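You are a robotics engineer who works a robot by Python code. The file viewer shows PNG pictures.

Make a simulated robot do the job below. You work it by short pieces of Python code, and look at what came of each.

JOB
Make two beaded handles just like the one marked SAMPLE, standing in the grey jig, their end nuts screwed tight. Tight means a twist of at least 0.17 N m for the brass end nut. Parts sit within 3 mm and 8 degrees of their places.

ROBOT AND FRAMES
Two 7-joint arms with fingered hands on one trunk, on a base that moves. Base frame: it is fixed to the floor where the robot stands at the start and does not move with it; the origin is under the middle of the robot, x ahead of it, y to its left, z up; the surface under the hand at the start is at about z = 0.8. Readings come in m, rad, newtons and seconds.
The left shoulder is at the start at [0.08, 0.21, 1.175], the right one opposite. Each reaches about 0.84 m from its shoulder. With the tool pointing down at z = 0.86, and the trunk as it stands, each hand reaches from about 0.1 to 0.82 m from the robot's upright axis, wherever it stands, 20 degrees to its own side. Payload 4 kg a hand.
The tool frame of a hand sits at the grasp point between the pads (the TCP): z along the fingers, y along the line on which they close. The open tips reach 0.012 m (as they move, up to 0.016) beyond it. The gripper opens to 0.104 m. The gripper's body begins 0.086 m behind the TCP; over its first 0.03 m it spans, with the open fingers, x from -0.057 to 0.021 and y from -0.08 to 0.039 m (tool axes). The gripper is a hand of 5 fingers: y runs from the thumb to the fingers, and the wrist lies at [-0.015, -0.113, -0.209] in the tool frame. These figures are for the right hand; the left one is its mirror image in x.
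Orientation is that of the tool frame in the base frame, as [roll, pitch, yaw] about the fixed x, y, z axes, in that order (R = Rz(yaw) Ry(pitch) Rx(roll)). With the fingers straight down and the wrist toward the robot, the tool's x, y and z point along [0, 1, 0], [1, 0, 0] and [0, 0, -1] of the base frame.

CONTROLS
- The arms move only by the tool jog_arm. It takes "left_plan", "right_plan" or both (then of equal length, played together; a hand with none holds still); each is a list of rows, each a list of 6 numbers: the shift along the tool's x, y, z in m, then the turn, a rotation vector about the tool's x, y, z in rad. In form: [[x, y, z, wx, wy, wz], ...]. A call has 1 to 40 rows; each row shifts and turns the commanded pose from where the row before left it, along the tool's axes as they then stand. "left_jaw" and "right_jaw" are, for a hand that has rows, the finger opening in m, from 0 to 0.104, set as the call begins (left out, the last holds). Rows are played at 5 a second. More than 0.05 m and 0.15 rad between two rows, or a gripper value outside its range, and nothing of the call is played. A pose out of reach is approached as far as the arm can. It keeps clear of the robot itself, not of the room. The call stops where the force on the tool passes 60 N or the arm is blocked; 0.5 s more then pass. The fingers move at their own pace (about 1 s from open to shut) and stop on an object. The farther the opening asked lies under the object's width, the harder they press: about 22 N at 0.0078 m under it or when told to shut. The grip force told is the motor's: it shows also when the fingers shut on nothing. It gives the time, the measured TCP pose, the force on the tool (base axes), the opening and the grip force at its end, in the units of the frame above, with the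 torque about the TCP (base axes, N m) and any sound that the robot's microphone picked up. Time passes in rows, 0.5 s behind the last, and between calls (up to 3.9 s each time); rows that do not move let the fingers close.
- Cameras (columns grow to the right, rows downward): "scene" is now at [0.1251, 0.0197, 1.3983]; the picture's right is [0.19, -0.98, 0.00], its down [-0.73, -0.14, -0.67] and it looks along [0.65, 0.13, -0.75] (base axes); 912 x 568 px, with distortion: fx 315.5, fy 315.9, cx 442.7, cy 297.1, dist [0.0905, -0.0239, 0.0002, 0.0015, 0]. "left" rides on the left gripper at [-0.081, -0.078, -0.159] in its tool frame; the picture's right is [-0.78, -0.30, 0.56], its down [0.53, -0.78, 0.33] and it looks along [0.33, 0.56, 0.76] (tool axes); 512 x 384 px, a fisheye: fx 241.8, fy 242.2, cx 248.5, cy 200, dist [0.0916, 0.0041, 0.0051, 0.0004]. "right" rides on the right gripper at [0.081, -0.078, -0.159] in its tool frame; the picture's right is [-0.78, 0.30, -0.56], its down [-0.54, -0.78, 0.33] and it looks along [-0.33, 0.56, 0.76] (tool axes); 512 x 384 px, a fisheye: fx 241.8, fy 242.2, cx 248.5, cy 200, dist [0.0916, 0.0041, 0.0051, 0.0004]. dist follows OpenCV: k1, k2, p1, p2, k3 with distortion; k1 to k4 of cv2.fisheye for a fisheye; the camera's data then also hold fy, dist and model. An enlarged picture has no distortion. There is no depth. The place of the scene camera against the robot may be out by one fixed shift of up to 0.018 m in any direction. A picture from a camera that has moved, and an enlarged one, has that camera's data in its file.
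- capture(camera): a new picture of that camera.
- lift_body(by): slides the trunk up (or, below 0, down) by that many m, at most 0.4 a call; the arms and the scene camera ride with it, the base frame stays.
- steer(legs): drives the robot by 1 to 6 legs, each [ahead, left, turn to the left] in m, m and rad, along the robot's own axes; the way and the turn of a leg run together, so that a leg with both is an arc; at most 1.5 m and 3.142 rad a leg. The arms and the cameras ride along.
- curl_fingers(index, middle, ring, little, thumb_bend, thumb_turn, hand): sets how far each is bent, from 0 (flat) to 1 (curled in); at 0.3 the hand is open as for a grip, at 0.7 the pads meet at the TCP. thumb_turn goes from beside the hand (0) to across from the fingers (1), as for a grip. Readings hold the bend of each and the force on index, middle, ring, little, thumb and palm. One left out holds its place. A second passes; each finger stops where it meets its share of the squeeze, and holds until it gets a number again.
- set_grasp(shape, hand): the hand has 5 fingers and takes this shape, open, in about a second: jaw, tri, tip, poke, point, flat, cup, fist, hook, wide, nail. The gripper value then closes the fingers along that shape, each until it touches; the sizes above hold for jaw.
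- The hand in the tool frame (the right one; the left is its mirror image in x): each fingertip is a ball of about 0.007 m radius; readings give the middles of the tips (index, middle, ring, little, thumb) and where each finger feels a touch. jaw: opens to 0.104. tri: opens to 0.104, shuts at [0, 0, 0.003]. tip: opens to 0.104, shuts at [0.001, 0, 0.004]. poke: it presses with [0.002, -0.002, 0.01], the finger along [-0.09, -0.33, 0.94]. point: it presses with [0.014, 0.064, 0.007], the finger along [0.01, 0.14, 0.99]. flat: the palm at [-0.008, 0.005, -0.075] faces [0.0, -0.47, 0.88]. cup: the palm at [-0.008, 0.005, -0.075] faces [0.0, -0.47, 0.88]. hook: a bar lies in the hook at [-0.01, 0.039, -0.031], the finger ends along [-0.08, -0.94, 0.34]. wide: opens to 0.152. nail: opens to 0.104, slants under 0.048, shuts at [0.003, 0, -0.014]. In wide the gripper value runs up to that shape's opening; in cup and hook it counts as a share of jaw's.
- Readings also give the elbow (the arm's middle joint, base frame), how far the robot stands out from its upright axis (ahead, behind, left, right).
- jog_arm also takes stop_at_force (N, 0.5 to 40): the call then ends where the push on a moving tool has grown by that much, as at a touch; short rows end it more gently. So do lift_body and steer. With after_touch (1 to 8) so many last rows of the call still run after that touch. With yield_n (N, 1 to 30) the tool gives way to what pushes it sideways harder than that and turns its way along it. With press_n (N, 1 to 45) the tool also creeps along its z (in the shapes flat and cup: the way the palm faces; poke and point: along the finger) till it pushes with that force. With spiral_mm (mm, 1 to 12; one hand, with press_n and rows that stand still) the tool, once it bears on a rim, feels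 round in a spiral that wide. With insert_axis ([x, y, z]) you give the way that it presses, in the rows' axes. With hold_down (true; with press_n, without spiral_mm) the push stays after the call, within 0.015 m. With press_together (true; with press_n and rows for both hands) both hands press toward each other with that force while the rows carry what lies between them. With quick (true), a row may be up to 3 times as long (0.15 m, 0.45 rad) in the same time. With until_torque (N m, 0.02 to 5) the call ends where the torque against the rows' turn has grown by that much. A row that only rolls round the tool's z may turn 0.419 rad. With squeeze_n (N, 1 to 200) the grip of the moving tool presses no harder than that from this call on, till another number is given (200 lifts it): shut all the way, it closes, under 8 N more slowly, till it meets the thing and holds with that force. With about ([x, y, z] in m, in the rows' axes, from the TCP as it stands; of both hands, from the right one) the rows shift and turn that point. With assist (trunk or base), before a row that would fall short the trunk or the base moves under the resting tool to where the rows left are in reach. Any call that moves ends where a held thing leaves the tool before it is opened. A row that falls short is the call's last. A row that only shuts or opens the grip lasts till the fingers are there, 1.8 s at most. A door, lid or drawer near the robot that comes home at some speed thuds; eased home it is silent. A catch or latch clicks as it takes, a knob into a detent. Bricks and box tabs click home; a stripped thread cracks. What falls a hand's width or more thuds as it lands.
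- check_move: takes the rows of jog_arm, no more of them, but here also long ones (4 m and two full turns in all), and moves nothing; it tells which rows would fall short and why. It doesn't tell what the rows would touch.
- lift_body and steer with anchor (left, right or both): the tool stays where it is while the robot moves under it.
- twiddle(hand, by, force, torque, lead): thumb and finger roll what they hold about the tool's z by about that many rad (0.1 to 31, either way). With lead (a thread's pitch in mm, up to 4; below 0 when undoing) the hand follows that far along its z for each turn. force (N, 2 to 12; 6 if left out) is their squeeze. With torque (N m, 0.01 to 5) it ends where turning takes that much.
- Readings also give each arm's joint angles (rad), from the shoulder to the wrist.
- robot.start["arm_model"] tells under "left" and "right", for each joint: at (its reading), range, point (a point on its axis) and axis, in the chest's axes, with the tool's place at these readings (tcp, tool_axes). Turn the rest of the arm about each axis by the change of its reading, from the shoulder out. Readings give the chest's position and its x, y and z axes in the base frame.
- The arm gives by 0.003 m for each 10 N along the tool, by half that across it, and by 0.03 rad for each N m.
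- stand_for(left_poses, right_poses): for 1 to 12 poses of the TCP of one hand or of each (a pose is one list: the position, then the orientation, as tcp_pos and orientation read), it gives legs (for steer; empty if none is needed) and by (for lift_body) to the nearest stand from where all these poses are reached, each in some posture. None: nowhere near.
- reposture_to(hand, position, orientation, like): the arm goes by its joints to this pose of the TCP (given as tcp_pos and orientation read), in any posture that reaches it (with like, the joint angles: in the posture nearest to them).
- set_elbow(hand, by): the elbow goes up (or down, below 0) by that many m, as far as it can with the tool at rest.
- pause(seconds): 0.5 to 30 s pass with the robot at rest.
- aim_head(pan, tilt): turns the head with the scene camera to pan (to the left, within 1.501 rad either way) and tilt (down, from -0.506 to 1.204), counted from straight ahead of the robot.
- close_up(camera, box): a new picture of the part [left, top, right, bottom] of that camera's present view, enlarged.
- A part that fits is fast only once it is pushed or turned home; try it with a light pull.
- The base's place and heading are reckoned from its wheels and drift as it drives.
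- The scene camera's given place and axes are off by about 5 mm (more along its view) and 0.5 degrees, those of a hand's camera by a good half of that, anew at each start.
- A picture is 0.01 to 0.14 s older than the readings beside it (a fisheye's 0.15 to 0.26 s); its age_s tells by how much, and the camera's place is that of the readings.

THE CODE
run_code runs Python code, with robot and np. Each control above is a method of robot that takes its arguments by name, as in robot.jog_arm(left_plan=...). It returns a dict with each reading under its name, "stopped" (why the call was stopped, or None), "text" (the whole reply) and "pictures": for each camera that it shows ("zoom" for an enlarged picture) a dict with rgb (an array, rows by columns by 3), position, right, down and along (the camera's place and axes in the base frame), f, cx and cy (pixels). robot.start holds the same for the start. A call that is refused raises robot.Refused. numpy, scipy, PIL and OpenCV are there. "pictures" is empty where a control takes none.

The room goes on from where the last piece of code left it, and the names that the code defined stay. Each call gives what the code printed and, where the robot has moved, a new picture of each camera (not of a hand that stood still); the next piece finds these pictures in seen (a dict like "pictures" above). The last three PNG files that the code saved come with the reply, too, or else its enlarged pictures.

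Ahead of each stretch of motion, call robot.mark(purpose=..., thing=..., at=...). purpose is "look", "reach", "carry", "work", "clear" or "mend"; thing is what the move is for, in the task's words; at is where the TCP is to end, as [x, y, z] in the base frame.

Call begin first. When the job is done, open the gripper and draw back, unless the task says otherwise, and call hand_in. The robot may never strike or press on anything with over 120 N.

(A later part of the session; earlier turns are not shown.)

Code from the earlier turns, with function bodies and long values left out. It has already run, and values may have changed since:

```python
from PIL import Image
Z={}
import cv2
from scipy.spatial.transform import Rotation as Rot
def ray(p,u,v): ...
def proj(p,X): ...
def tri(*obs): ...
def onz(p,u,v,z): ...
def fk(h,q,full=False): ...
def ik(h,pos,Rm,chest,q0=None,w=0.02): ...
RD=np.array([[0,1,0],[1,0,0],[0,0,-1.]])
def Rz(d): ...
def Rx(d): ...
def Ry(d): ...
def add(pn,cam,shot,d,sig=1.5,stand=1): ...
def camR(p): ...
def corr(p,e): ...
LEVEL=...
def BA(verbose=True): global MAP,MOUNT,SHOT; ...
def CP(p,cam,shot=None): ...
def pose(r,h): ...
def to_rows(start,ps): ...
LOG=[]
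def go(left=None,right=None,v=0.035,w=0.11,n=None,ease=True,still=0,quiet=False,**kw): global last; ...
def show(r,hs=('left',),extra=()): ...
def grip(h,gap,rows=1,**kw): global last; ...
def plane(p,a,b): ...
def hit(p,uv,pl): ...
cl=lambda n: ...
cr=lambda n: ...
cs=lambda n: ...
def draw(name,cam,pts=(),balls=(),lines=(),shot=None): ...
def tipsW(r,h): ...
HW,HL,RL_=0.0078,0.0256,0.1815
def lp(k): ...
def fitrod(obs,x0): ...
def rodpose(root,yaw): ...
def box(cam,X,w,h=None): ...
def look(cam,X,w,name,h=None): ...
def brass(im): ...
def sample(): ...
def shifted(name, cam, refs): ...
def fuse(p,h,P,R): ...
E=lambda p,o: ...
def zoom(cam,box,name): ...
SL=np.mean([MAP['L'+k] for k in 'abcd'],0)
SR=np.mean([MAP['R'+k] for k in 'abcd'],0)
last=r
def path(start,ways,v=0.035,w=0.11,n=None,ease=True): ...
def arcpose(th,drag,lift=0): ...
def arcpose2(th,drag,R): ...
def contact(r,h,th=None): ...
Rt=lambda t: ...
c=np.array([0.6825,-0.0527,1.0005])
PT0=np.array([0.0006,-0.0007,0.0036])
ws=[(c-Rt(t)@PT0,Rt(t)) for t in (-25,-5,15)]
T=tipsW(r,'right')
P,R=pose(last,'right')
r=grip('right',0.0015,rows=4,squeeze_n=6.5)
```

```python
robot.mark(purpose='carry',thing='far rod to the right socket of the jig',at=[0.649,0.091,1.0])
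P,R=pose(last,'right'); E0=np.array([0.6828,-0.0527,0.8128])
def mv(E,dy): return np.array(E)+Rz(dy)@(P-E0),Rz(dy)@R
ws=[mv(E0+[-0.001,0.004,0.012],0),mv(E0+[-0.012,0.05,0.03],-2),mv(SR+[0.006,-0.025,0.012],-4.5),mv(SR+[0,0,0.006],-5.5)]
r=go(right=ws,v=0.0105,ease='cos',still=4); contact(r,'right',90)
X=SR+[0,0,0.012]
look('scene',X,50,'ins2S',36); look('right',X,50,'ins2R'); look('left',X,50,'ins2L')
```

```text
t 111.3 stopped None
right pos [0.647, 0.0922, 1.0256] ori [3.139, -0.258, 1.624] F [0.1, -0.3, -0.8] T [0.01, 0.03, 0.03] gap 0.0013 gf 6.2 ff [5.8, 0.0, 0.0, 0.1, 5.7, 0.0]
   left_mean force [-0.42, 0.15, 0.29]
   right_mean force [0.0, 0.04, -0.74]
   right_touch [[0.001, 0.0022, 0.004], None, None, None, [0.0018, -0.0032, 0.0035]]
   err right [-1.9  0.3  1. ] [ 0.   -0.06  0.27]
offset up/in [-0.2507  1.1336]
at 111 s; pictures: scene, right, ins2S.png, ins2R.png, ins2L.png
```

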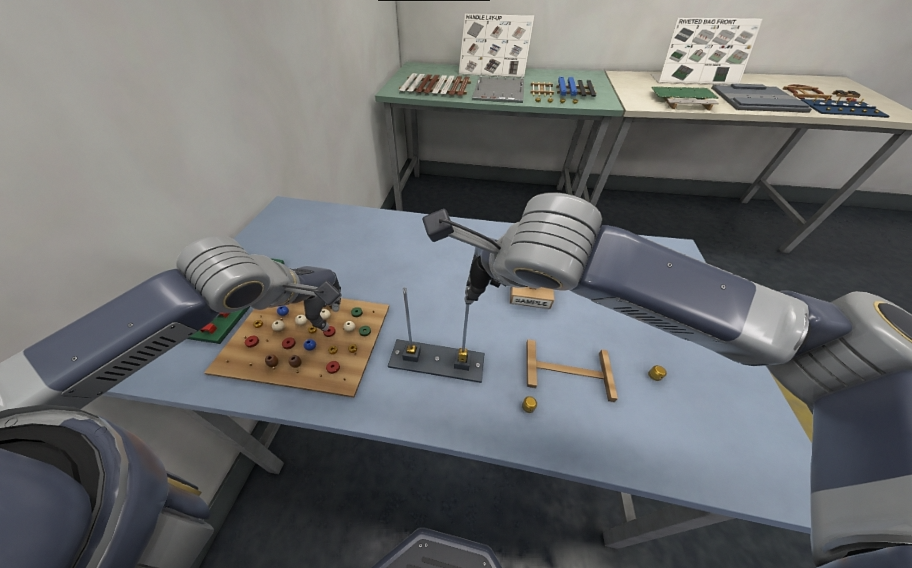

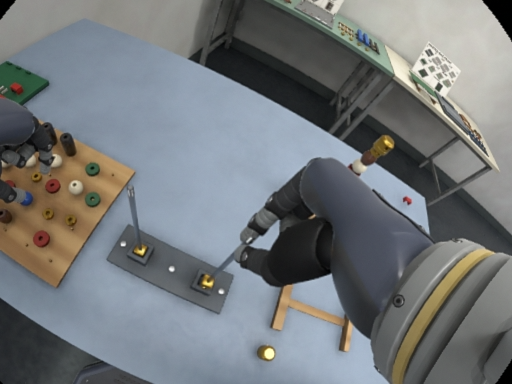

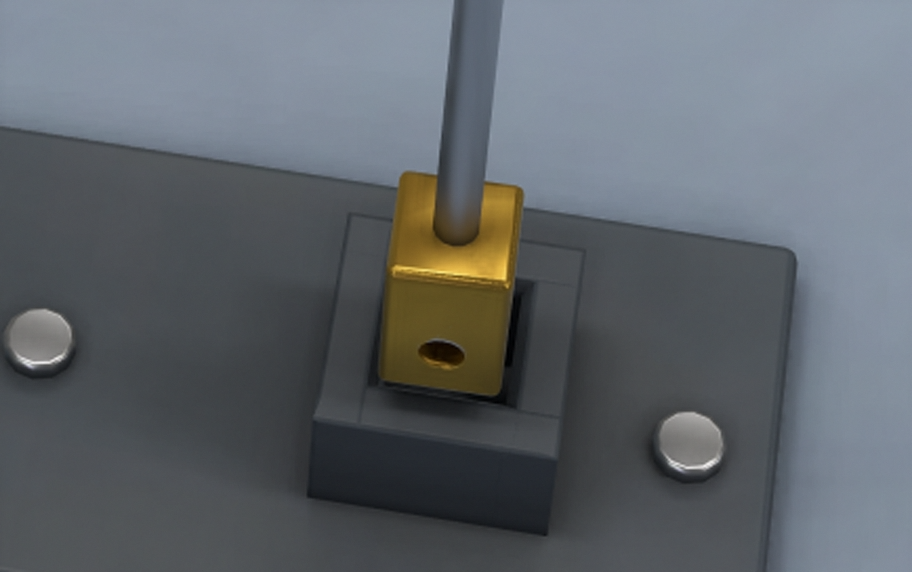

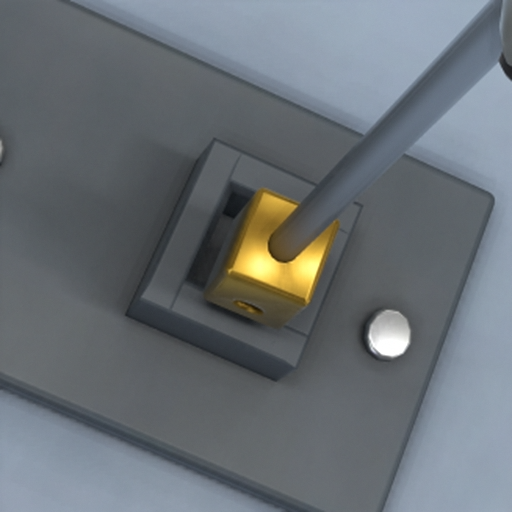

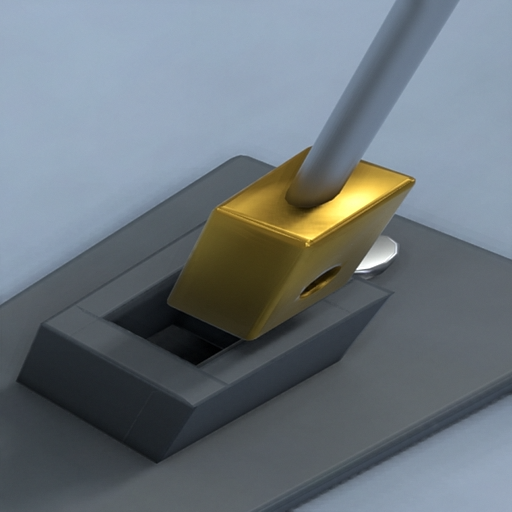

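```python
ps_=shifted('ins2S','scene',dict(Ra=(349,213),Rb=(585,250),Rc=(557,459),Rd=(313,419),s2=(40,339),s3=(689,443)))
pr_=shifted('ins2R','right',dict(Ra=(214,139),Rb=(362,205),Rc=(295,367),Rd=(140,299),s3=(389,334)))
pl_=shifted('ins2L','left',dict(Ra=(41,325),Rc=(392,292),Rd=(193,406)))
obs=[(ps_,{'t++':(401,172),'t+-':(523,187),'t--':(514,286),'t-+':(390,270),'b-+':(378,381),'b--':(500,396)}),
(pr_,{'t++':(260,188),'t+-':(340,222),'t--':(307,305),'t-+':(228,269),'b-+':(205,297),'b--':(279,329)}),
(pl_,{'t++':(217,208),'t-+':(307,243),'t--':(415,179),'t+-':(311,146),'b++':(167,305),'b-+':(251,341)})]
rp,rR=fitrod(obs,np.r_[SR+[0,0,0.03],0,0,0])
print('end-SR',rp-HL*rR[:,2]-SR)
```

```text
ins2S nudge [0.4024 0.7675]
ins2R nudge [-2.2948  5.5416]
ins2L nudge [-5.2273 -3.5158]
res [  5.  -5.   5.  -4.   2.   0.   1.  -0.   6.   1.   5.   2.  -6.  -5.  -4.  -4.  -5.  -1. -10.   1. -10.   1.  -5.   1.  -7.   1.   2.   5.   7.
  -1.   3.  -4.  -5.   1.  -2.   4.]
root [0.6438 0.0925 0.8615] end [0.6432 0.0921 0.8359] axis [0.0239 0.0164 0.9996] yaw 2.928549224000363
end-SR [-0.0052 -0.0007  0.0076]
at 111 s; pictures: none, as the robot has not moved
```

```python
P,R=pose(last,'right')
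r=go(right=[(P+[0.0048,0.0005,-0.005],Rz(-0.7)@R)],n=7,ease='cos',still=2)
look('scene',X,50,'ins2S',36); look('right',X,50,'ins2R'); look('left',X,50,'ins2L')
```

```text
t 113.5 stopped None
right pos [0.6536, 0.0932, 1.0207] ori [3.14, -0.257, 1.608] F [-0.5, -0.4, -0.5] T [0.02, 0.01, 0.01] gap 0.0013 gf 6.5 ff [5.8, 0.0, 0.0, 0.1, 5.7, 0.1]
   left_mean force [-0.09, -0.09, 0.01]
   right_mean force [-0.08, 0.38, -1.06]
   right_touch [[0.0012, 0.0022, 0.0036], None, None, None, [0.0008, -0.0039, 0.0026]]
   err right [1.8 0.5 0.1] [-0.06  0.05 -0.2 ]
at 114 s; pictures: scene, right, ins2S.png, ins2R.png, ins2L.png
```

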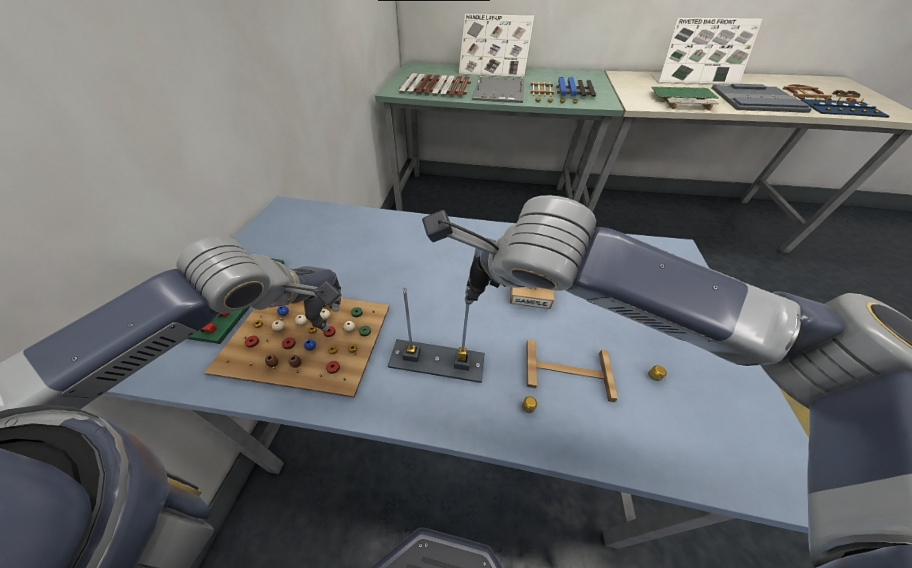

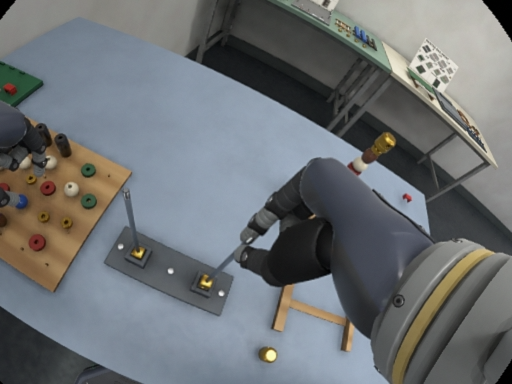

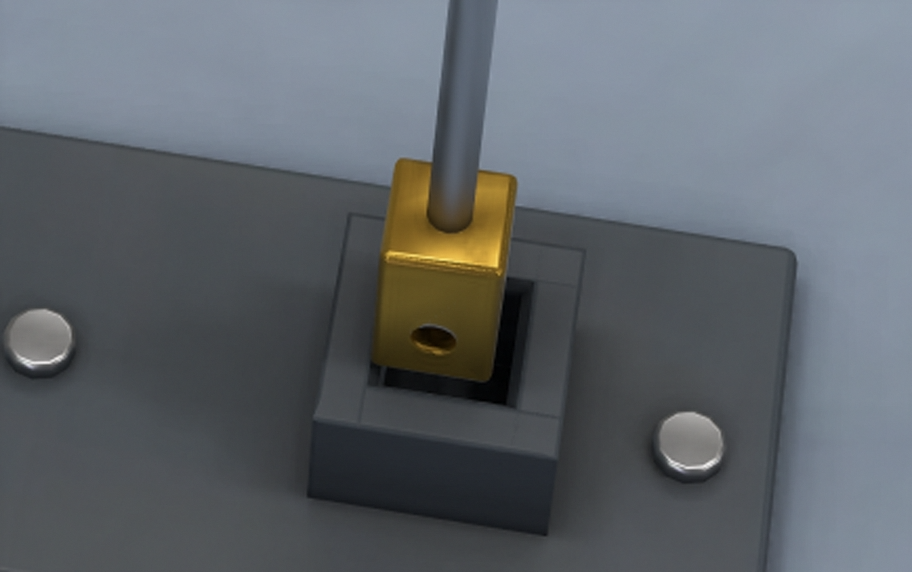

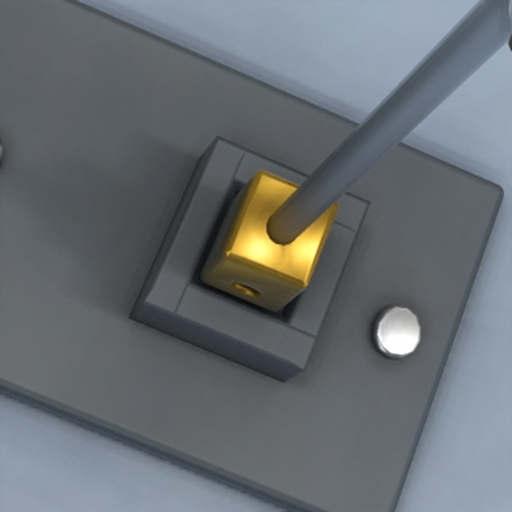

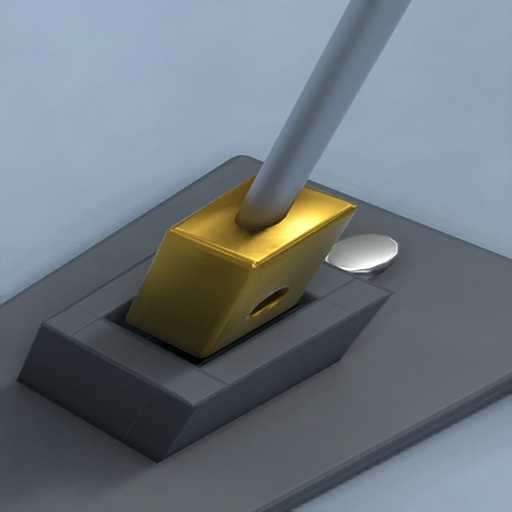

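```python
P,R=pose(last,'right')
r=go(right=[(P+[0,-0.0006,-0.003],R),(P+[0,-0.0008,-0.010],R),(P+[-0.003,-0.001,-0.018],R),(P+[-0.003,-0.001,-0.028],R)],n=14,ease=False,stop_at_force=2.5)
print('down',(pose(r,'right')[0]-P)*1000); contact(r,'right',90)
look('scene',X,50,'ins2S',36); look('left',X,50,'ins2L')
```

```text
t 116.6 stopped stopped in row 13 (right hand): the force on the tool changed by as much as was asked; the commanded pose now lies on the row's line, as far along as the tool got
right pos [0.6506, 0.0911, 1.0004] ori [3.14, -0.257, 1.608] F [0.4, -0.4, 1.6] T [0.0, -0.01, -0.02] gap 0.0013 gf 6.4 ff [6.1, 0.0, 0.0, 0.0, 6.2, 0.0]
   right_touch [[0.0011, 0.0016, 0.004], None, None, None, [0.0003, -0.0046, 0.0039]]
   stopped in row 13 (right hand) the force on the tool changed by as much as was asked; the commanded pose now lies on the row's line, as far along as the tool got
   err right [ 0.  -1.1  7.7] [0. 0. 0.]
down [ -3.   -2.1 -20.3]
offset up/in [-0.0389 -0.1809]
at 117 s; pictures: scene, right, ins2S.png, ins2L.png
```

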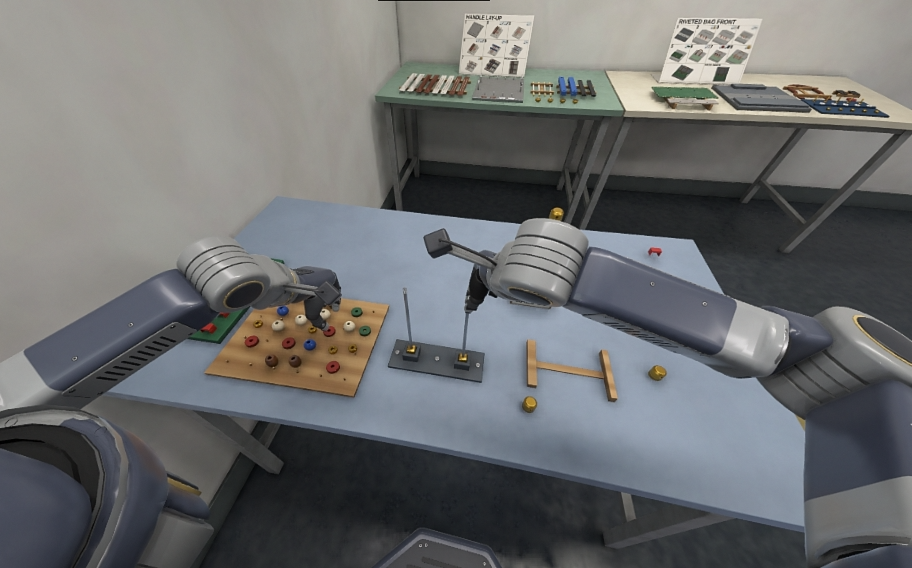

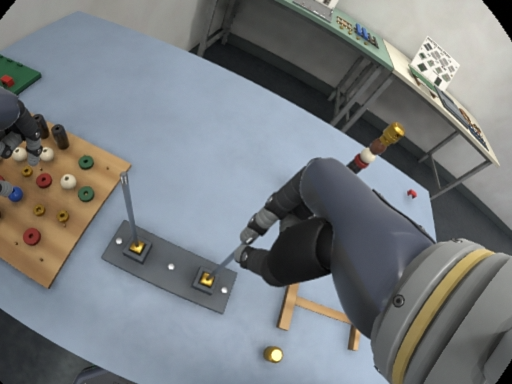

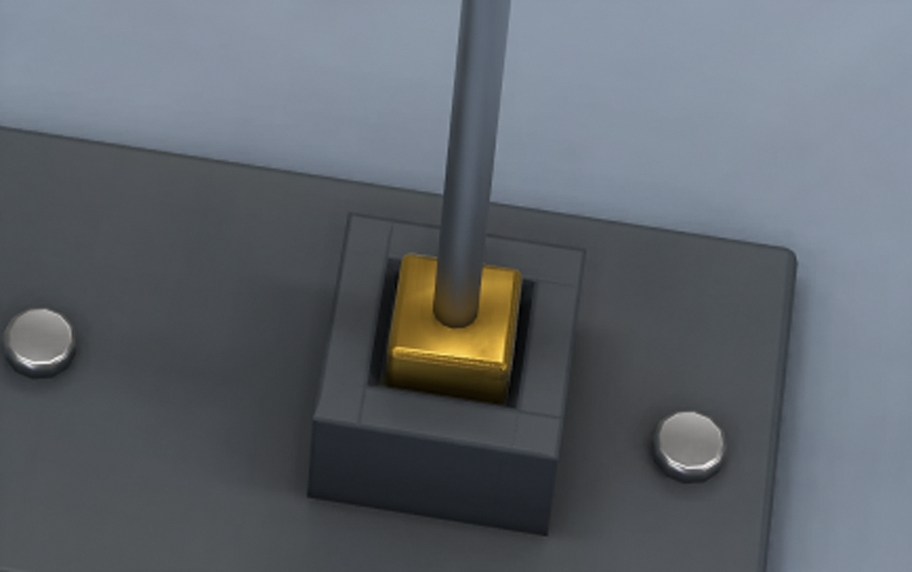

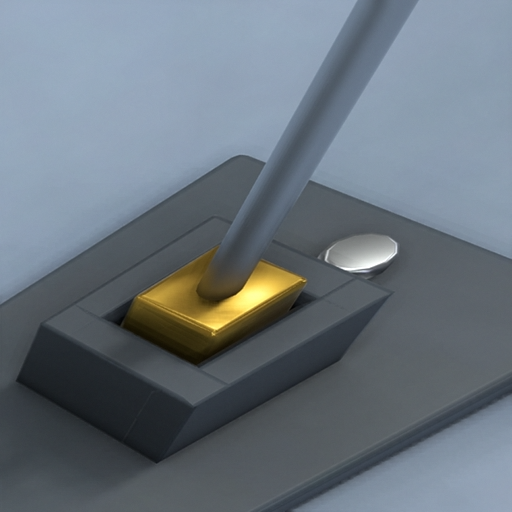

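```python
robot.mark(purpose='clear',thing='second rod, standing in the jig',at=[0.68,-0.11,0.99])
r=grip('right',0.024)
P,R=pose(last,'right')
ws=[(P+[0,-0.003,0.035],R),(P+[0.008,-0.07,0.04],Rx(30)@RD),([0.68,-0.11,0.99],Rx(80)@RD)]
st=pose(last,'right'); chk=robot.check_move(right_plan=to_rows(st,path(st,ws,v=0.022))); print(chk['text'][:200])
r=go(right=ws,v=0.022,w=0.11,still=1)
def virt(name,cam,X,half=0.025,N=500,shot=None,p=None):
    # upright virtual view centred on X, +-half metres at X's distance
    p=p or CP(Z[name],cam,shot); o=np.array(p['position']); a=np.array(X)-o; D=np.linalg.norm(a); a/=D
    rt=np.cross(a,[0,0,1.]); rt/=np.linalg.norm(rt); dn=np.cross(a,rt); f=N/2/(half/D)
    K1=np.array([[p['f'],0,p['cx']],[0,p['f'],p['cy']],[0,0,1]]); K2=np.array([[f,0,N/2],[0,f,N/2],[0,0,1]])
    Hm=K2@np.array([rt,dn,a])@np.array([p['right'],p['down'],p['along']]).T@np.linalg.inv(K1)
    im=cv2.warpPerspective(p['rgb'],Hm,(N,N),flags=cv2.INTER_CUBIC)
    return dict(rgb=im,position=o,right=rt,down=dn,along=a,f=f,cx=N/2,cy=N/2)
tip2=SR+[0,0,0.1895]
look('right',MAP['tip1'],60,'t1R31'); look('right',tip2,60,'t2R31'); look('right',(SL+SR)/2,100,'jigR31'); look('scene',(tip2+MAP['tip1'])/2,100,'tipsS31',60); look('left',tip2,70,'t2L31')
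Image.fromarray(np.hstack([Z[n]['rgb'] for n in ('t1R31','t2R31','t2L31')])).save('multi.png')
Image.fromarray(Z['jigR31']['rgb']).save('jigR31b.png'); Image.fromarray(Z['tipsS31']['rgb']).save('tipsS31b.png')
```

```text
t 118.3 stopped None
right pos [0.6505, 0.0911, 1.0002] ori [3.14, -0.257, 1.608] F [-0.4, 0.1, -0.5] T [0.02, -0.02, -0.03] gap 0.0221 gf 0.0 ff [0.0, 0.1, 0.1, 0.0, 0.0, 0.0]
   left_mean force [-0.02, -0.14, 0.11]
   right_mean force [0.06, -0.09, 0.34]
   right_fingertips [[-0.0005, 0.019, 0.0033], [-0.0086, -0.0049, -0.0476], [-0.0255, -0.0069, -0.0564], [-0.0362, -0.0076, -0.0628], [0.0001, -0.0203, 0.0028]]
every row is in reach
right fingertips at the last pose, as now bent (base frame): [[0.699, -0.107, 0.988], [0.675, -0.159, 0.988], [0.673, -0.17, 0.973], [0.672, -0.178, 0.963], [0.66, -0.108, 0.988]
t 121.8 stopped None
right pos [0.6804, -0.1113, 0.989] ori [3.133, -1.395, 1.578] F [-0.9, -0.5, 0.7] T [0.02, 0.01, 0.02] gap 0.0221 gf 0.1 ff [0.0, 0.0, 0.1, 0.0, 0.0, 0.1]
   err right [ 0.4 -1.3 -1. ] [-0.07 -0.09 -0.07]
at 122 s; pictures: scene, right, multi.png, jigR31b.png, tipsS31b.png
```

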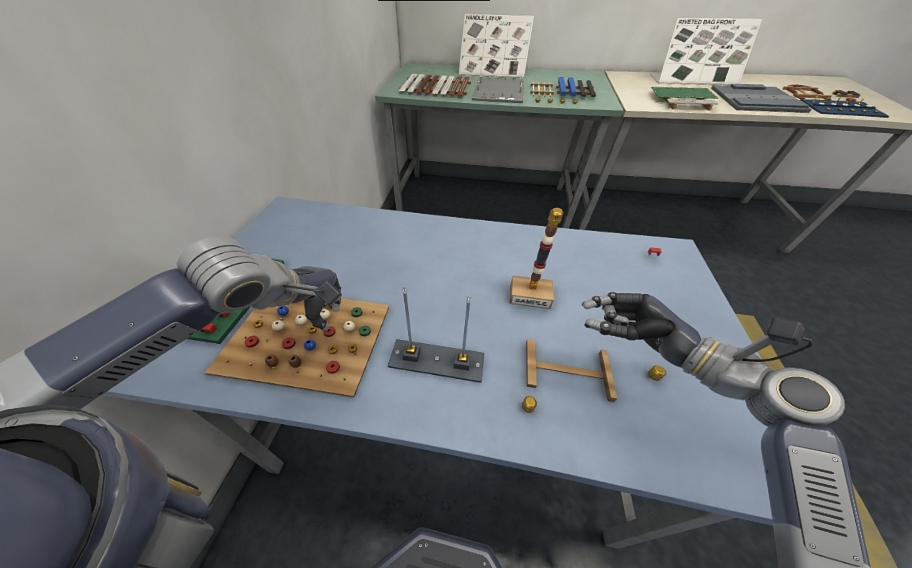

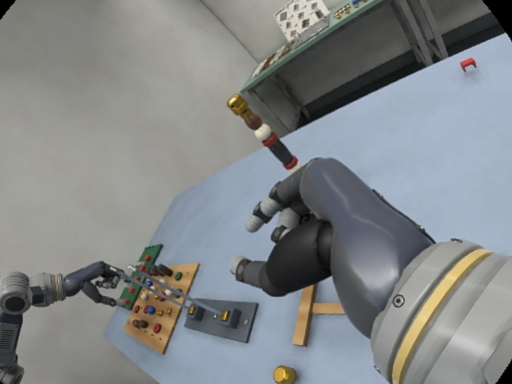

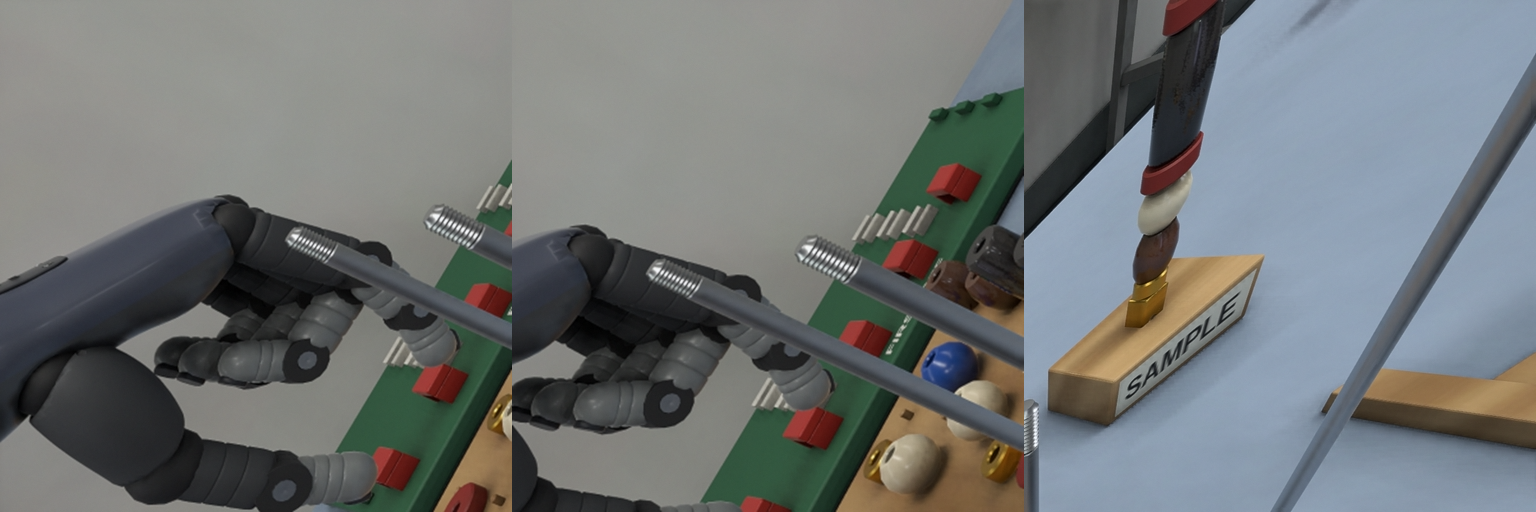

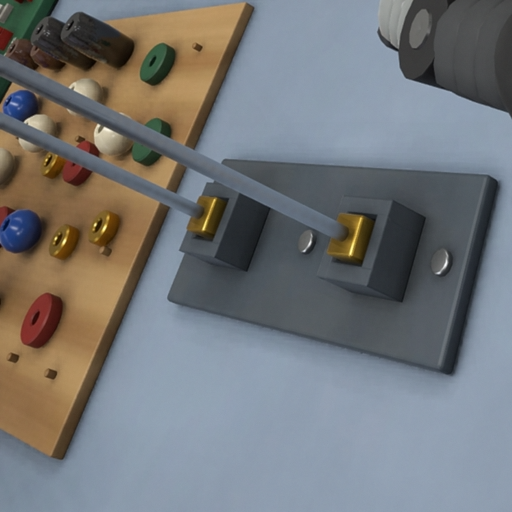

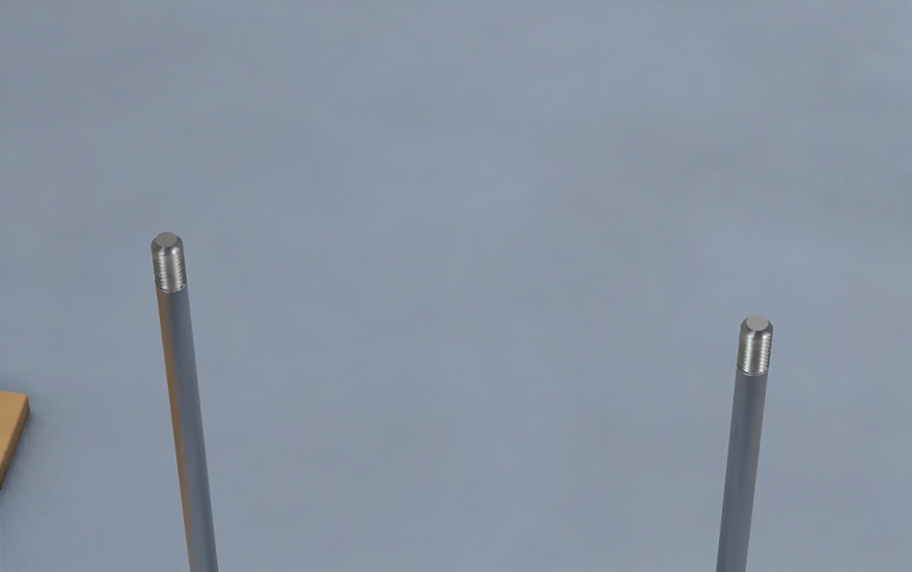

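```python
add('t1R31','right',31,dict(tip1=(289,236),tip2=(429,214)),sig=2)
add('jigR31','right',31,dict(s2=(305,240),s3=(440,262),Rb=(391,199),Rc=(364,286),Ld=(180,250),redB=(37,318),green1=(155,62),brassA=(99,226),brassB=(60,239),peg2=(194,45),peg1=(48,373),peg3=(10,356)))
add('tipsS31','scene',31,dict(tip1=(166,239),tip2=(757,322)))
LEVEL.append(['tip1','tip2'])
BA()
for k in MAP:
    if k[:3] in ('red','bra','whi','bro','bla','blu','gre','peg','tip'): print(k,MAP[k])
look('right',[0.62,0.37,0.815],45,'bR1'); look('right',[0.71,0.45,0.825],45,'bR2')
v1=virt('bR1','right',[0.62,0.37,0.815],0.06,760,shot=31); v2=virt('bR2','right',[0.71,0.45,0.825],0.06,760,shot=31)
Image.fromarray(np.hstack([v1['rgb'],v2['rgb']])).save('multi.png')
```

```text
rms 0.5223135813044831 od [ 0.0001 -0.0012  0.    ]
{'scene': array([-0.0014,  0.0057, -0.0112,  0.0069,  0.0017, -0.0131]), 'left': array([-0.0013,  0.0021, -0.0049, -0.0003, -0.0049,  0.0015]), 'right': array([-0.0028, -0.0009, -0.0074, -0.0027, -0.0005,  0.0033])}
  bad insR whiteB [-0.3232 -3.0061]
black1 [0.7376 0.476  0.8536]
black2 [0.739  0.426  0.8536]
blue [0.6184 0.4219 0.8297]
blue1 [0.6938 0.5284 0.8297]
brassA [0.6316 0.3318 0.817 ]
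brassB [0.6198 0.3717 0.817 ]
brassC [0.6611 0.4399 0.817 ]
brassD [0.6514 0.5654 0.817 ]
brown1 [0.7333 0.5734 0.8332]
brown2 [0.7339 0.5244 0.8332]
brownA [0.5744 0.4303 0.8332]
brownB [0.5671 0.4766 0.8332]
green1 [0.7293 0.3627 0.8169]
green2 [0.6817 0.3237 0.8169]
peg1 [0.5613 0.3201 0.8133]
peg10 [0.6775 0.4231 0.8133]
peg11 [0.6732 0.5732 0.8133]
peg2 [0.741  0.3255 0.8132]
peg3 [0.5596 0.37   0.8133]
peg4 [0.5582 0.4199 0.8133]
peg5 [0.5569 0.4706 0.8133]
peg6 [0.5552 0.5197 0.8133]
peg7 [0.554  0.57   0.8133]
peg8 [0.6149 0.5215 0.8133]
peg9 [0.6136 0.5716 0.8133]
pegA [0.6207 0.3216 0.8133]
redA [0.6638 0.401  0.817 ]
redB [0.5807 0.3535 0.817 ]
redC [0.6169 0.4719 0.817 ]
redD [0.6061 0.5504 0.817 ]
tip1 [0.6454 0.2026 1.0174]
tip2 [0.6486 0.0921 1.017 ]
tip7 [ 0.679  -0.2516  0.8236]
tipfar [ 0.7134 -0.247   0.821 ]
tipnear [ 0.6633 -0.2487  0.8211]
whiteA [0.7028 0.4302 0.8297]
whiteB [0.6814 0.3597 0.8296]
whiteC [0.6766 0.474  0.8297]
whiteD [0.6513 0.5139 0.8297]
at 122 s; pictures: bR1.png, bR2.png, multi.png
```

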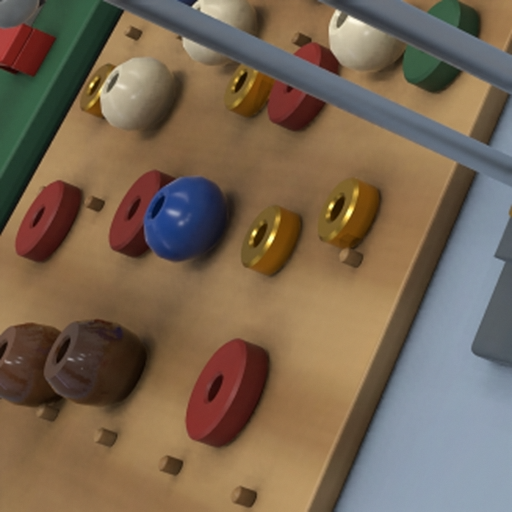

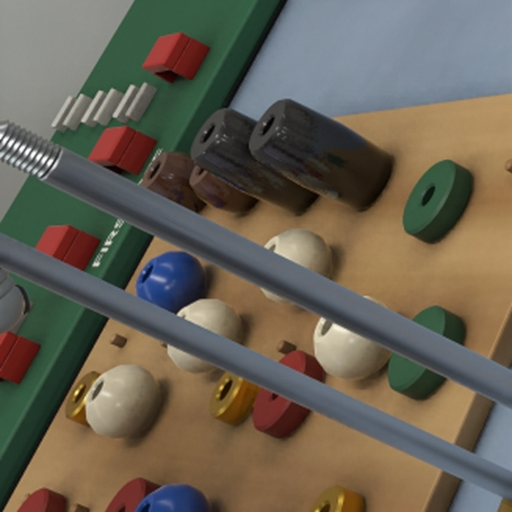

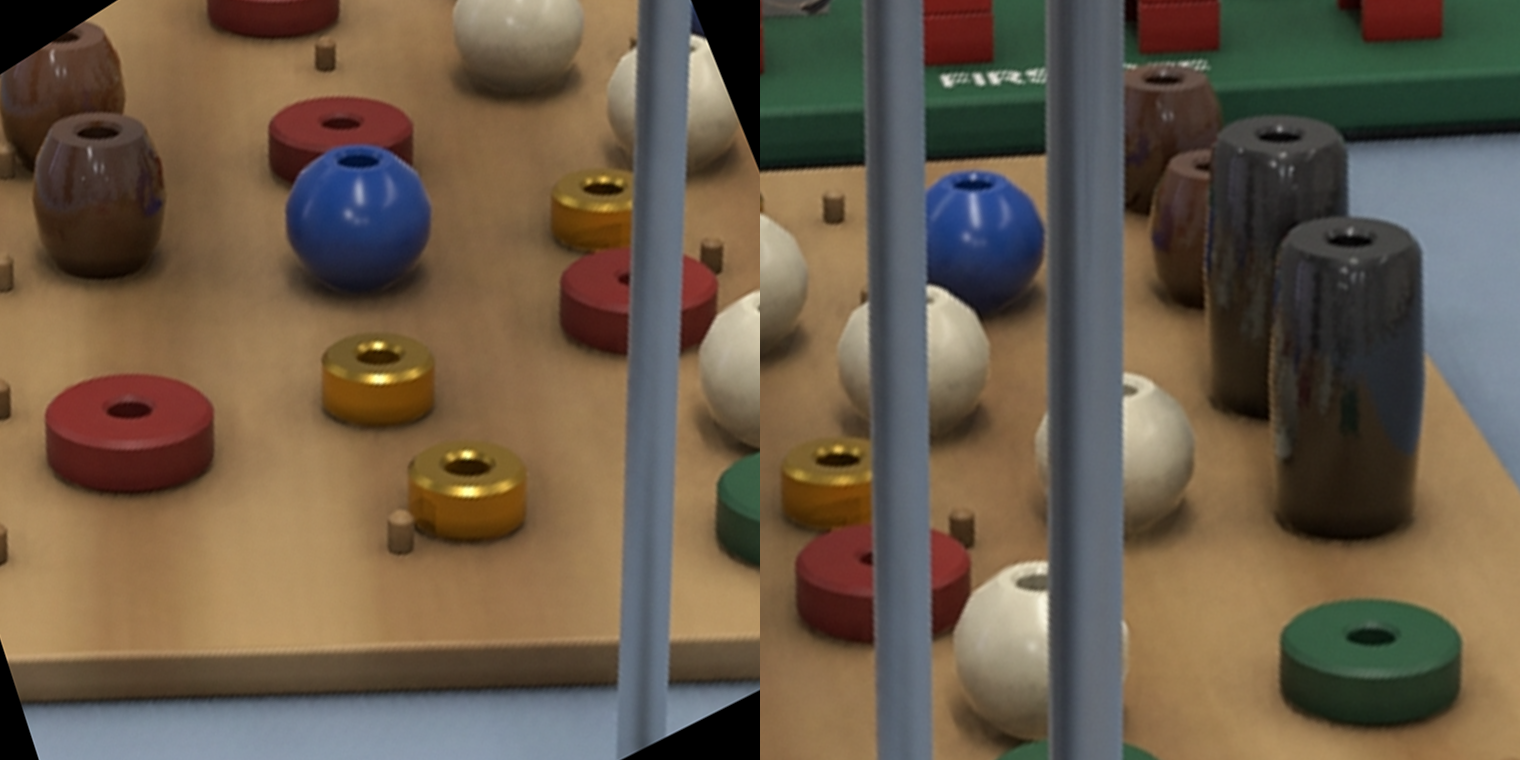

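```python
ZB=0.809
DIM={'bra':(0.009,0.008),'red':(0.013,0.008),'gre':(0.013,0.008),'whi':(0.012,0.0208),'blu':(0.012,0.0208),'bro':(0.011,0.0243),'bla':(0.012,0.0447)}
BEADS={k:MAP[k].copy() for k in MAP if k[:3] in DIM}
e1=(MAP['peg2']-MAP['peg1'])/3; e2=(MAP['peg7']-MAP['peg1'])/5
PEGS=[MAP['peg1']+i*e1+j*e2 for i in range(4) for j in range(6)]
GH={'bra':0.008,'red':0.008,'whi':0.0108,'bro':0.0135,'bla':0.030}   # height of fingertip centres over the board
def hand_spheres(g):
    a=g/2+0.0077
    S=[([0,-a,0.003],.0088),([0,-a-.004,-.007],.009),([0,-a-.008,-.018],.010),([0,a,0.004],.008),([0,a+.004,-.004],.008),([0,a+.008,-.012],.009),([-.002,a+.012,-.024],.009),([-.003,a+.015,-.035],.01),
       ([.017,.027,-.031],.009),([.014,.014,-.031],.008),([.012,.002,-.032],.008),([.035,.022,-.037],.009),([.03,0,-.039],.008),([.052,.018,-.045],.009)]
    return np.array([s[0] for s in S]),np.array([s[1] for s in S])
def clearance(k,yaw,left,extra=0.007):
    r,h=DIM[k[:3]]; R=Rz(yaw)@RD; P=np.r_[BEADS[k][:2],ZB+GH[k[:3]]+0.0035]; best=(1,None)
    ob=[(n,BEADS[n][:2],DIM[n[:3]][0],ZB+DIM[n[:3]][1]) for n in left if n!=k]+[('peg',p[:2],0.002,p[2]) for p in PEGS if np.linalg.norm(p[:2]-P[:2])>r]
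    for g in (2*r-0.002,2*r+extra):
        C,rad=hand_spheres(g); W=P+C@R.T
        for n,c,ro,top in ob:
            dd=np.hypot(np.maximum(np.linalg.norm(W[:,:2]-c,axis=1)-ro,0),np.maximum(W[:,2]-top,0))-rad
            if dd.min()<best[0]: best=(dd.min(),n)
    return best
ORDER=['brassA','brownA','whiteB','redB','black2','redA','whiteA','brownB','brassB', 'brassC','brown2','whiteC','redC','black1','redD','whiteD','brown1','brassD']
left=set(BEADS); PY={}
for k in ORDER:
    cs_=[(clearance(k,y,left),y) for y in range(-70,31,5)]
    best=max(cs_,key=lambda a:min(a[0][0],0.006)*1000-abs(a[1])*0.04)
    PY[k]=best[1]; print(k,best[1],round(best[0][0]*1000,1),best[0][1],' at 0:',round(clearance(k,0,left)[0]*1000,1),'on peg' if min(np.linalg.norm(p[:2]-BEADS[k][:2]) for p in PEGS)<0.003 else '')
    left.remove(k)
```

```text
brassA -25 6.7 peg  at 0: 1.3 
brownA -45 7.3 blue  at 0: -0.3 
whiteB -15 6.2 green1  at 0: 4.1 
redB 0 6.3 brassB  at 0: 6.3 
black2 30 5.5 whiteA  at 0: 1.0 on peg
redA 5 6.5 whiteA  at 0: 5.4 
whiteA -40 5.8 whiteC  at 0: -0.8 
brownB -15 6.0 peg  at 0: 3.8 
brassB 0 22.8 blue  at 0: 22.8 on peg
brassC -5 5.3 peg  at 0: 4.1 
brown2 -45 5.4 blue1  at 0: -5.0 on peg
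whiteC -15 7.6 black1  at 0: 2.3 on peg
redC 0 16.9 whiteD  at 0: 16.9 on peg
black1 0 35.6 peg  at 0: 35.6 on peg
redD 0 7.7 brassD  at 0: 7.7 
whiteD -25 6.0 peg  at 0: -0.6 
brown1 0 26.1 blue1  at 0: 26.1 on peg
brassD -20 5.8 peg  at 0: -0.8
at 122 s; pictures: none, as the robot has not moved
```

```python
EST={}
def blend(a,b,k): return a[0]+k*(b[0]-a[0]),a[1]@Rot.from_rotvec(k*Rot.from_matrix(a[1].T@b[1]).as_rotvec()).as_matrix()
EST['left']=blend((np.array([0.625,0.35,0.93]),RD),pose(last,'left'),0.6)
EST['right']=blend((np.array([0.68,-0.11,0.99]),Rx(80)@RD),pose(last,'right'),0.6)
RPARK=pose(last,'right')
def go(left=None,right=None,v=0.035,w=0.11,n=None,ease=True,still=0,**kw):
    global last
    P={}; W={'left':left,'right':right}; W={h:x for h,x in W.items() if x is not None}
    st={h:EST[h] for h in W}
    for h in W: P[h]=path(st[h],W[h],v,w,n,ease)
    if len(P)==2:
        m=max(len(x) for x in P.values()); P={h:path(st[h],W[h],v,w,m,ease) for h in W}
    a={h+'_plan':to_rows(st[h],P[h])+[[0.]*6]*still for h in P}
    r=robot.jog_arm(**a,**kw); last=r; LOG.append(r)
    show(r,tuple(P))
    for h in P:
        m=pose(r,h); e=m[0]-P[h][-1][0]
        odd=r['stopped'] is not None or 'press_n' in kw or np.abs(e).max()>0.0035 or any('out of reach' in k for k in r)
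        EST[h]=m if odd else blend(P[h][-1],m,0.3)
        print('   err',h,np.round(e*1000,1),np.round(np.degrees(Rot.from_matrix(m[1]@P[h][-1][1].T).as_rotvec()),2),'ODD' if odd else '')
    return r
def show(r,hs=('left',),extra=()):
    print('t',r['clock'],'stopped',r['stopped'])
    for h in hs:
        print(' ',h,'pos',r[h+'_tcp_pos'],'F',r[h+'_force'],'T',r[h+'_torque'],'gap',r[h+'_finger_gap'],'gf',r[h+'_finger_force'],'ff',r.get(h+'_finger forces'))
    std=set(robot.start.keys())
    for k in r:
        if k in extra: print('   ',k,r[k])
        elif k not in std and 'joints allow' not in k and not k.startswith('stopped') and not any(k.startswith(o) for o in ('left_','right_') if o[:-1] not in hs): print('   ',k,r[k])
def zoom(cam,box,name,save=True):
    r=robot.close_up(camera=cam,box=[int(round(x)) for x in box])
    p=dict(r['pictures']['zoom'])
    if cam=='left': fuse(p,cam,*EST[cam])
    elif cam=='right': fuse(p,cam,*(RPARK if RPARK is not None else EST[cam]))
    Z[name]=p
    if save: Image.fromarray(p['rgb']).save(name+'.png')
    return p
def view(cam,X,half,N=500,w=None):
    p0=robot.capture(camera=cam)['pictures'][cam]; D=np.linalg.norm(np.array(X)-p0['position'])
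    w=w or max(2.9*half/D*p0['f'],(40 if cam!='scene' else 30)); uv=proj(CP(p0,cam),X)
    H_,W_=p0['rgb'].shape[:2]; l=min(max(uv[0]-w/2,0),W_-1-w); t=min(max(uv[1]-w/2,0),H_-1-w)
    zoom(cam,[l,t,l+w,t+w],'_v',save=False)
    return virt('_v',cam,X,half,N,shot=31 if (cam=='right' and RPARK is not None) else None)
def mark_(v,pts=(),circ=(),lines=(),col=(255,0,255)):
    im=v.setdefault('show',np.ascontiguousarray(v['rgb'].copy())); S=16
    I=lambda uv:(int(round(uv[0]*S)),int(round(uv[1]*S)))
    for X in pts:
        uv=proj(v,X); cv2.line(im,I(uv-[5,0]),I(uv+[5,0]),col,1,cv2.LINE_AA,4); cv2.line(im,I(uv-[0,5]),I(uv+[0,5]),col,1,cv2.LINE_AA,4)
    for X,rad in circ:
        for t in np.linspace(0,2*np.pi,36,endpoint=False):
            cv2.circle(im,I(proj(v,np.array(X)+rad*np.array([np.cos(t),np.sin(t),0]))),12,col,-1,cv2.LINE_AA,4)
    for A,B_ in lines: cv2.line(im,I(proj(v,A)),I(proj(v,B_)),col,1,cv2.LINE_AA,4)
    return v
def out(vs,name='view'): Image.fromarray(np.hstack([v.get('show',v['rgb']) for v in vs])).save(name+'.png')
def gpose(k,dz=0):
    R=Rz(PY[k])@RD; return np.r_[BEADS[k][:2],ZB+GH[k[:3]]+dz]-R@[0,-0.0003,0.0035],R
def beadmarks(v,k,top=None):
    top=BEADS[k] if top is None else top; r,h=DIM[k[:3]]
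    return mark_(v,circ=[(top,0.0035)]+([(top-[0,0,0.001],r)] if h<0.01 else []),col=(0,255,0))
k='brassA'
robot.mark(purpose='reach',thing='brass ring',at=list(map(float,gpose(k)[0])))
r=go(left=[gpose(k,0.04),gpose(k,0.007)],v=0.025,left_jaw=0.025)
r=go(left=[gpose(k,-0.004)],n=5,ease=False,stop_at_force=1.5)
T=tipsW(r,'left'); print(T[0],T[4])
out([beadmarks(view('left',BEADS[k],0.028),k),beadmarks(view('right',BEADS[k],0.028),k),beadmarks(view('scene',BEADS[k],0.028),k)])
```

```text
t 123.7 stopped None
  left pos [0.6299, 0.3306, 0.8277] F [0.6, 0.5, 0.1] T [0.02, -0.01, -0.01] gap 0.0265 gf 0.0 ff [0.0, 0.0, 0.0, 0.0, 0.0, 0.0]
   err left [-2.  -1.1  0.2] [-0.35  0.06  0.2 ] 
t 125.3 stopped stopped in row 5 (left hand): the force on the tool changed by as much as was asked; the commanded pose now lies on the row's line, as far along as the tool got
  left pos [0.6317, 0.331, 0.8194] F [-0.2, -0.6, -0.2] T [-0.01, -0.02, -0.02] gap 0.0268 gf 6.0 ff [0.1, 0.0, 0.0, 0.1, 0.0, 0.0]
   err left [-0.2 -0.7  2.9] [-0.35  0.06  0.2 ] ODD
[0.6439 0.3245 0.8177] [0.6188 0.3357 0.8181]
at 125 s; pictures: scene, left, view.png
```

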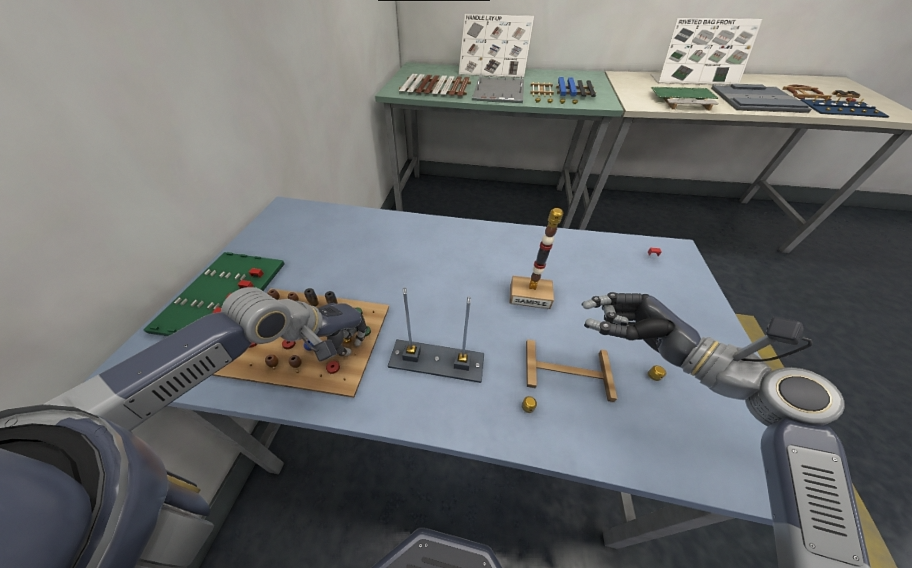

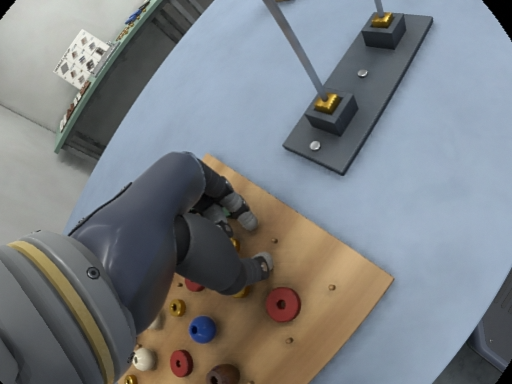

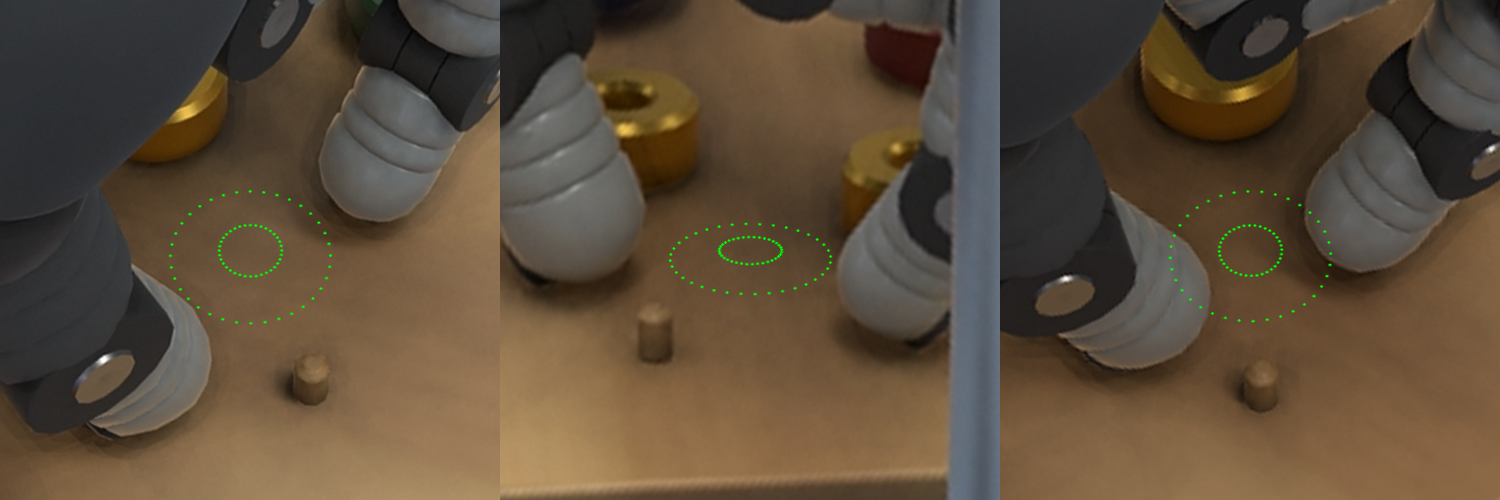

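```python
print(LOG[-2]['text'][:900]); print(LOG[-1]['text'][:1200])
r=robot.pause(seconds=0.5); last=r; show(r,extra=('left_fingertips','left_bend'))
c=BEADS[k]+[0.01,0.01,0]
out([beadmarks(view('left',c,0.035),k),beadmarks(view('right',c,0.035),k),beadmarks(view('scene',c,0.035),k)])
```

```text
clock: 123.7
left_tcp_pos: [0.6299, 0.3306, 0.8277]
left_orientation: [3.14, 0.006, 1.138]
left_force: [0.6, 0.5, 0.1]
left_torque: [0.02, -0.01, -0.01]
left_finger_gap: 0.0265
left_finger_force: 0.0
left_shape: tip
left_bend: [0.61, 0.93, 0.95, 0.96, 0.6, 1.0]
left_finger forces: [0.0, 0.0, 0.0, 0.0, 0.0, 0.0]
left_fingertips: [[0.0, 0.019, 0.0045], [0.0092, -0.0031, -0.0464], [0.0247, -0.0068, -0.0555], [0.0361, -0.0087, -0.062], [0.0, -0.0212, 0.0033]]
left_joint angles: [1.489, 1.098, -1.777, 1.836, 1.084, -0.866, -0.031]
left_elbow: [0.2646, 0.5289, 1.0462]
right_tcp_pos: [0.6804, -0.1111, 0.9891]
right_orientation: [3.133, -1.392, 1.581]
right_force: [-0.3, -0.4, 0.0]
right_torque: [0.0, -0.02, 0.01]
right_finger_gap: 0.0221
right_finger_force: 0.0
right_shape: tip
right_bend: [0.6, 0.93, 0.95, 0.96, 0.61, 1.0]
right_finger forces: [0.1, 0.1, 0.0, 0.0, 0.1, 0.1]
right_fingertips: [
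clock: 125.3
left_tcp_pos: [0.6317, 0.331, 0.8194]
left_orientation: [3.14, 0.006, 1.138]
left_force: [-0.2, -0.6, -0.2]
left_torque: [-0.01, -0.02, -0.02]
left_finger_gap: 0.0268
left_finger_force: 6.0
left_shape: tip
left_bend: [0.67, 0.94, 0.97, 0.98, 0.61, 1.0]
left_finger forces: [0.1, 0.0, 0.0, 0.1, 0.0, 0.0]
left_fingertips: [[-0.0008, 0.0138, 0.0017], [0.0083, -0.0044, -0.0492], [0.0253, -0.0066, -0.0577], [0.0362, -0.0077, -0.0636], [-0.0011, -0.0137, 0.0013]]
left_joint angles: [1.489, 1.082, -1.789, 1.822, 1.073, -0.853, -0.04]
left_elbow: [0.2645, 0.5261, 1.0394]
right_tcp_pos: [0.6805, -0.111, 0.989]
right_orientation: [3.133, -1.392, 1.581]
right_force: [-0.5, 0.2, 1.4]
right_torque: [0.01, 0.02, 0.01]
right_finger_gap: 0.0221
right_finger_force: 0.1
right_shape: tip
right_bend: [0.6, 0.93, 0.95, 0.96, 0.61, 1.0]
right_finger forces: [0.0, 0.1, 0.1, 0.1, 0.0, 0.0]
right_fingertips: [[-0.0005, 0.019, 0.0033], [-0.0097, -0.0039, -0.0471], [-0.0255, -0.0069, -0.0564], [-0.0362, -0.0076, -0.0628], [0.0001, -0.0203, 0.0028]]
right_joint angles: [1.326, 0.532, -1.157, 1.644, 1.752, -1.068, 0.284]
right_elbow: [0.2777, -0.3056, 0.9134]
left joints allow a turn about the tool
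t 125.8 stopped None
  left pos [0.6314, 0.331, 0.8193] F [0.3, -0.1, 0.8] T [-0.01, 0.01, -0.03] gap 0.0246 gf 0.1 ff [0.7, 0.0, 0.1, 0.0, 0.0, 0.1]
    left_mean force [-0.27, 0.14, 0.39]
    left_bend [0.61, 0.94, 0.96, 0.97, 0.62, 1.0]
    left_fingertips [[-0.0007, 0.0177, 0.0035], [0.0083, -0.0044, -0.0492], [0.0249, -0.007, -0.0565], [0.0362, -0.0085, -0.0637], [0.0, -0.0198, 0.0033]]
    left_touch [[-0.0021, 0.0206, 0.0117], None, None, None, None]
at 126 s; pictures: scene, view.png
```

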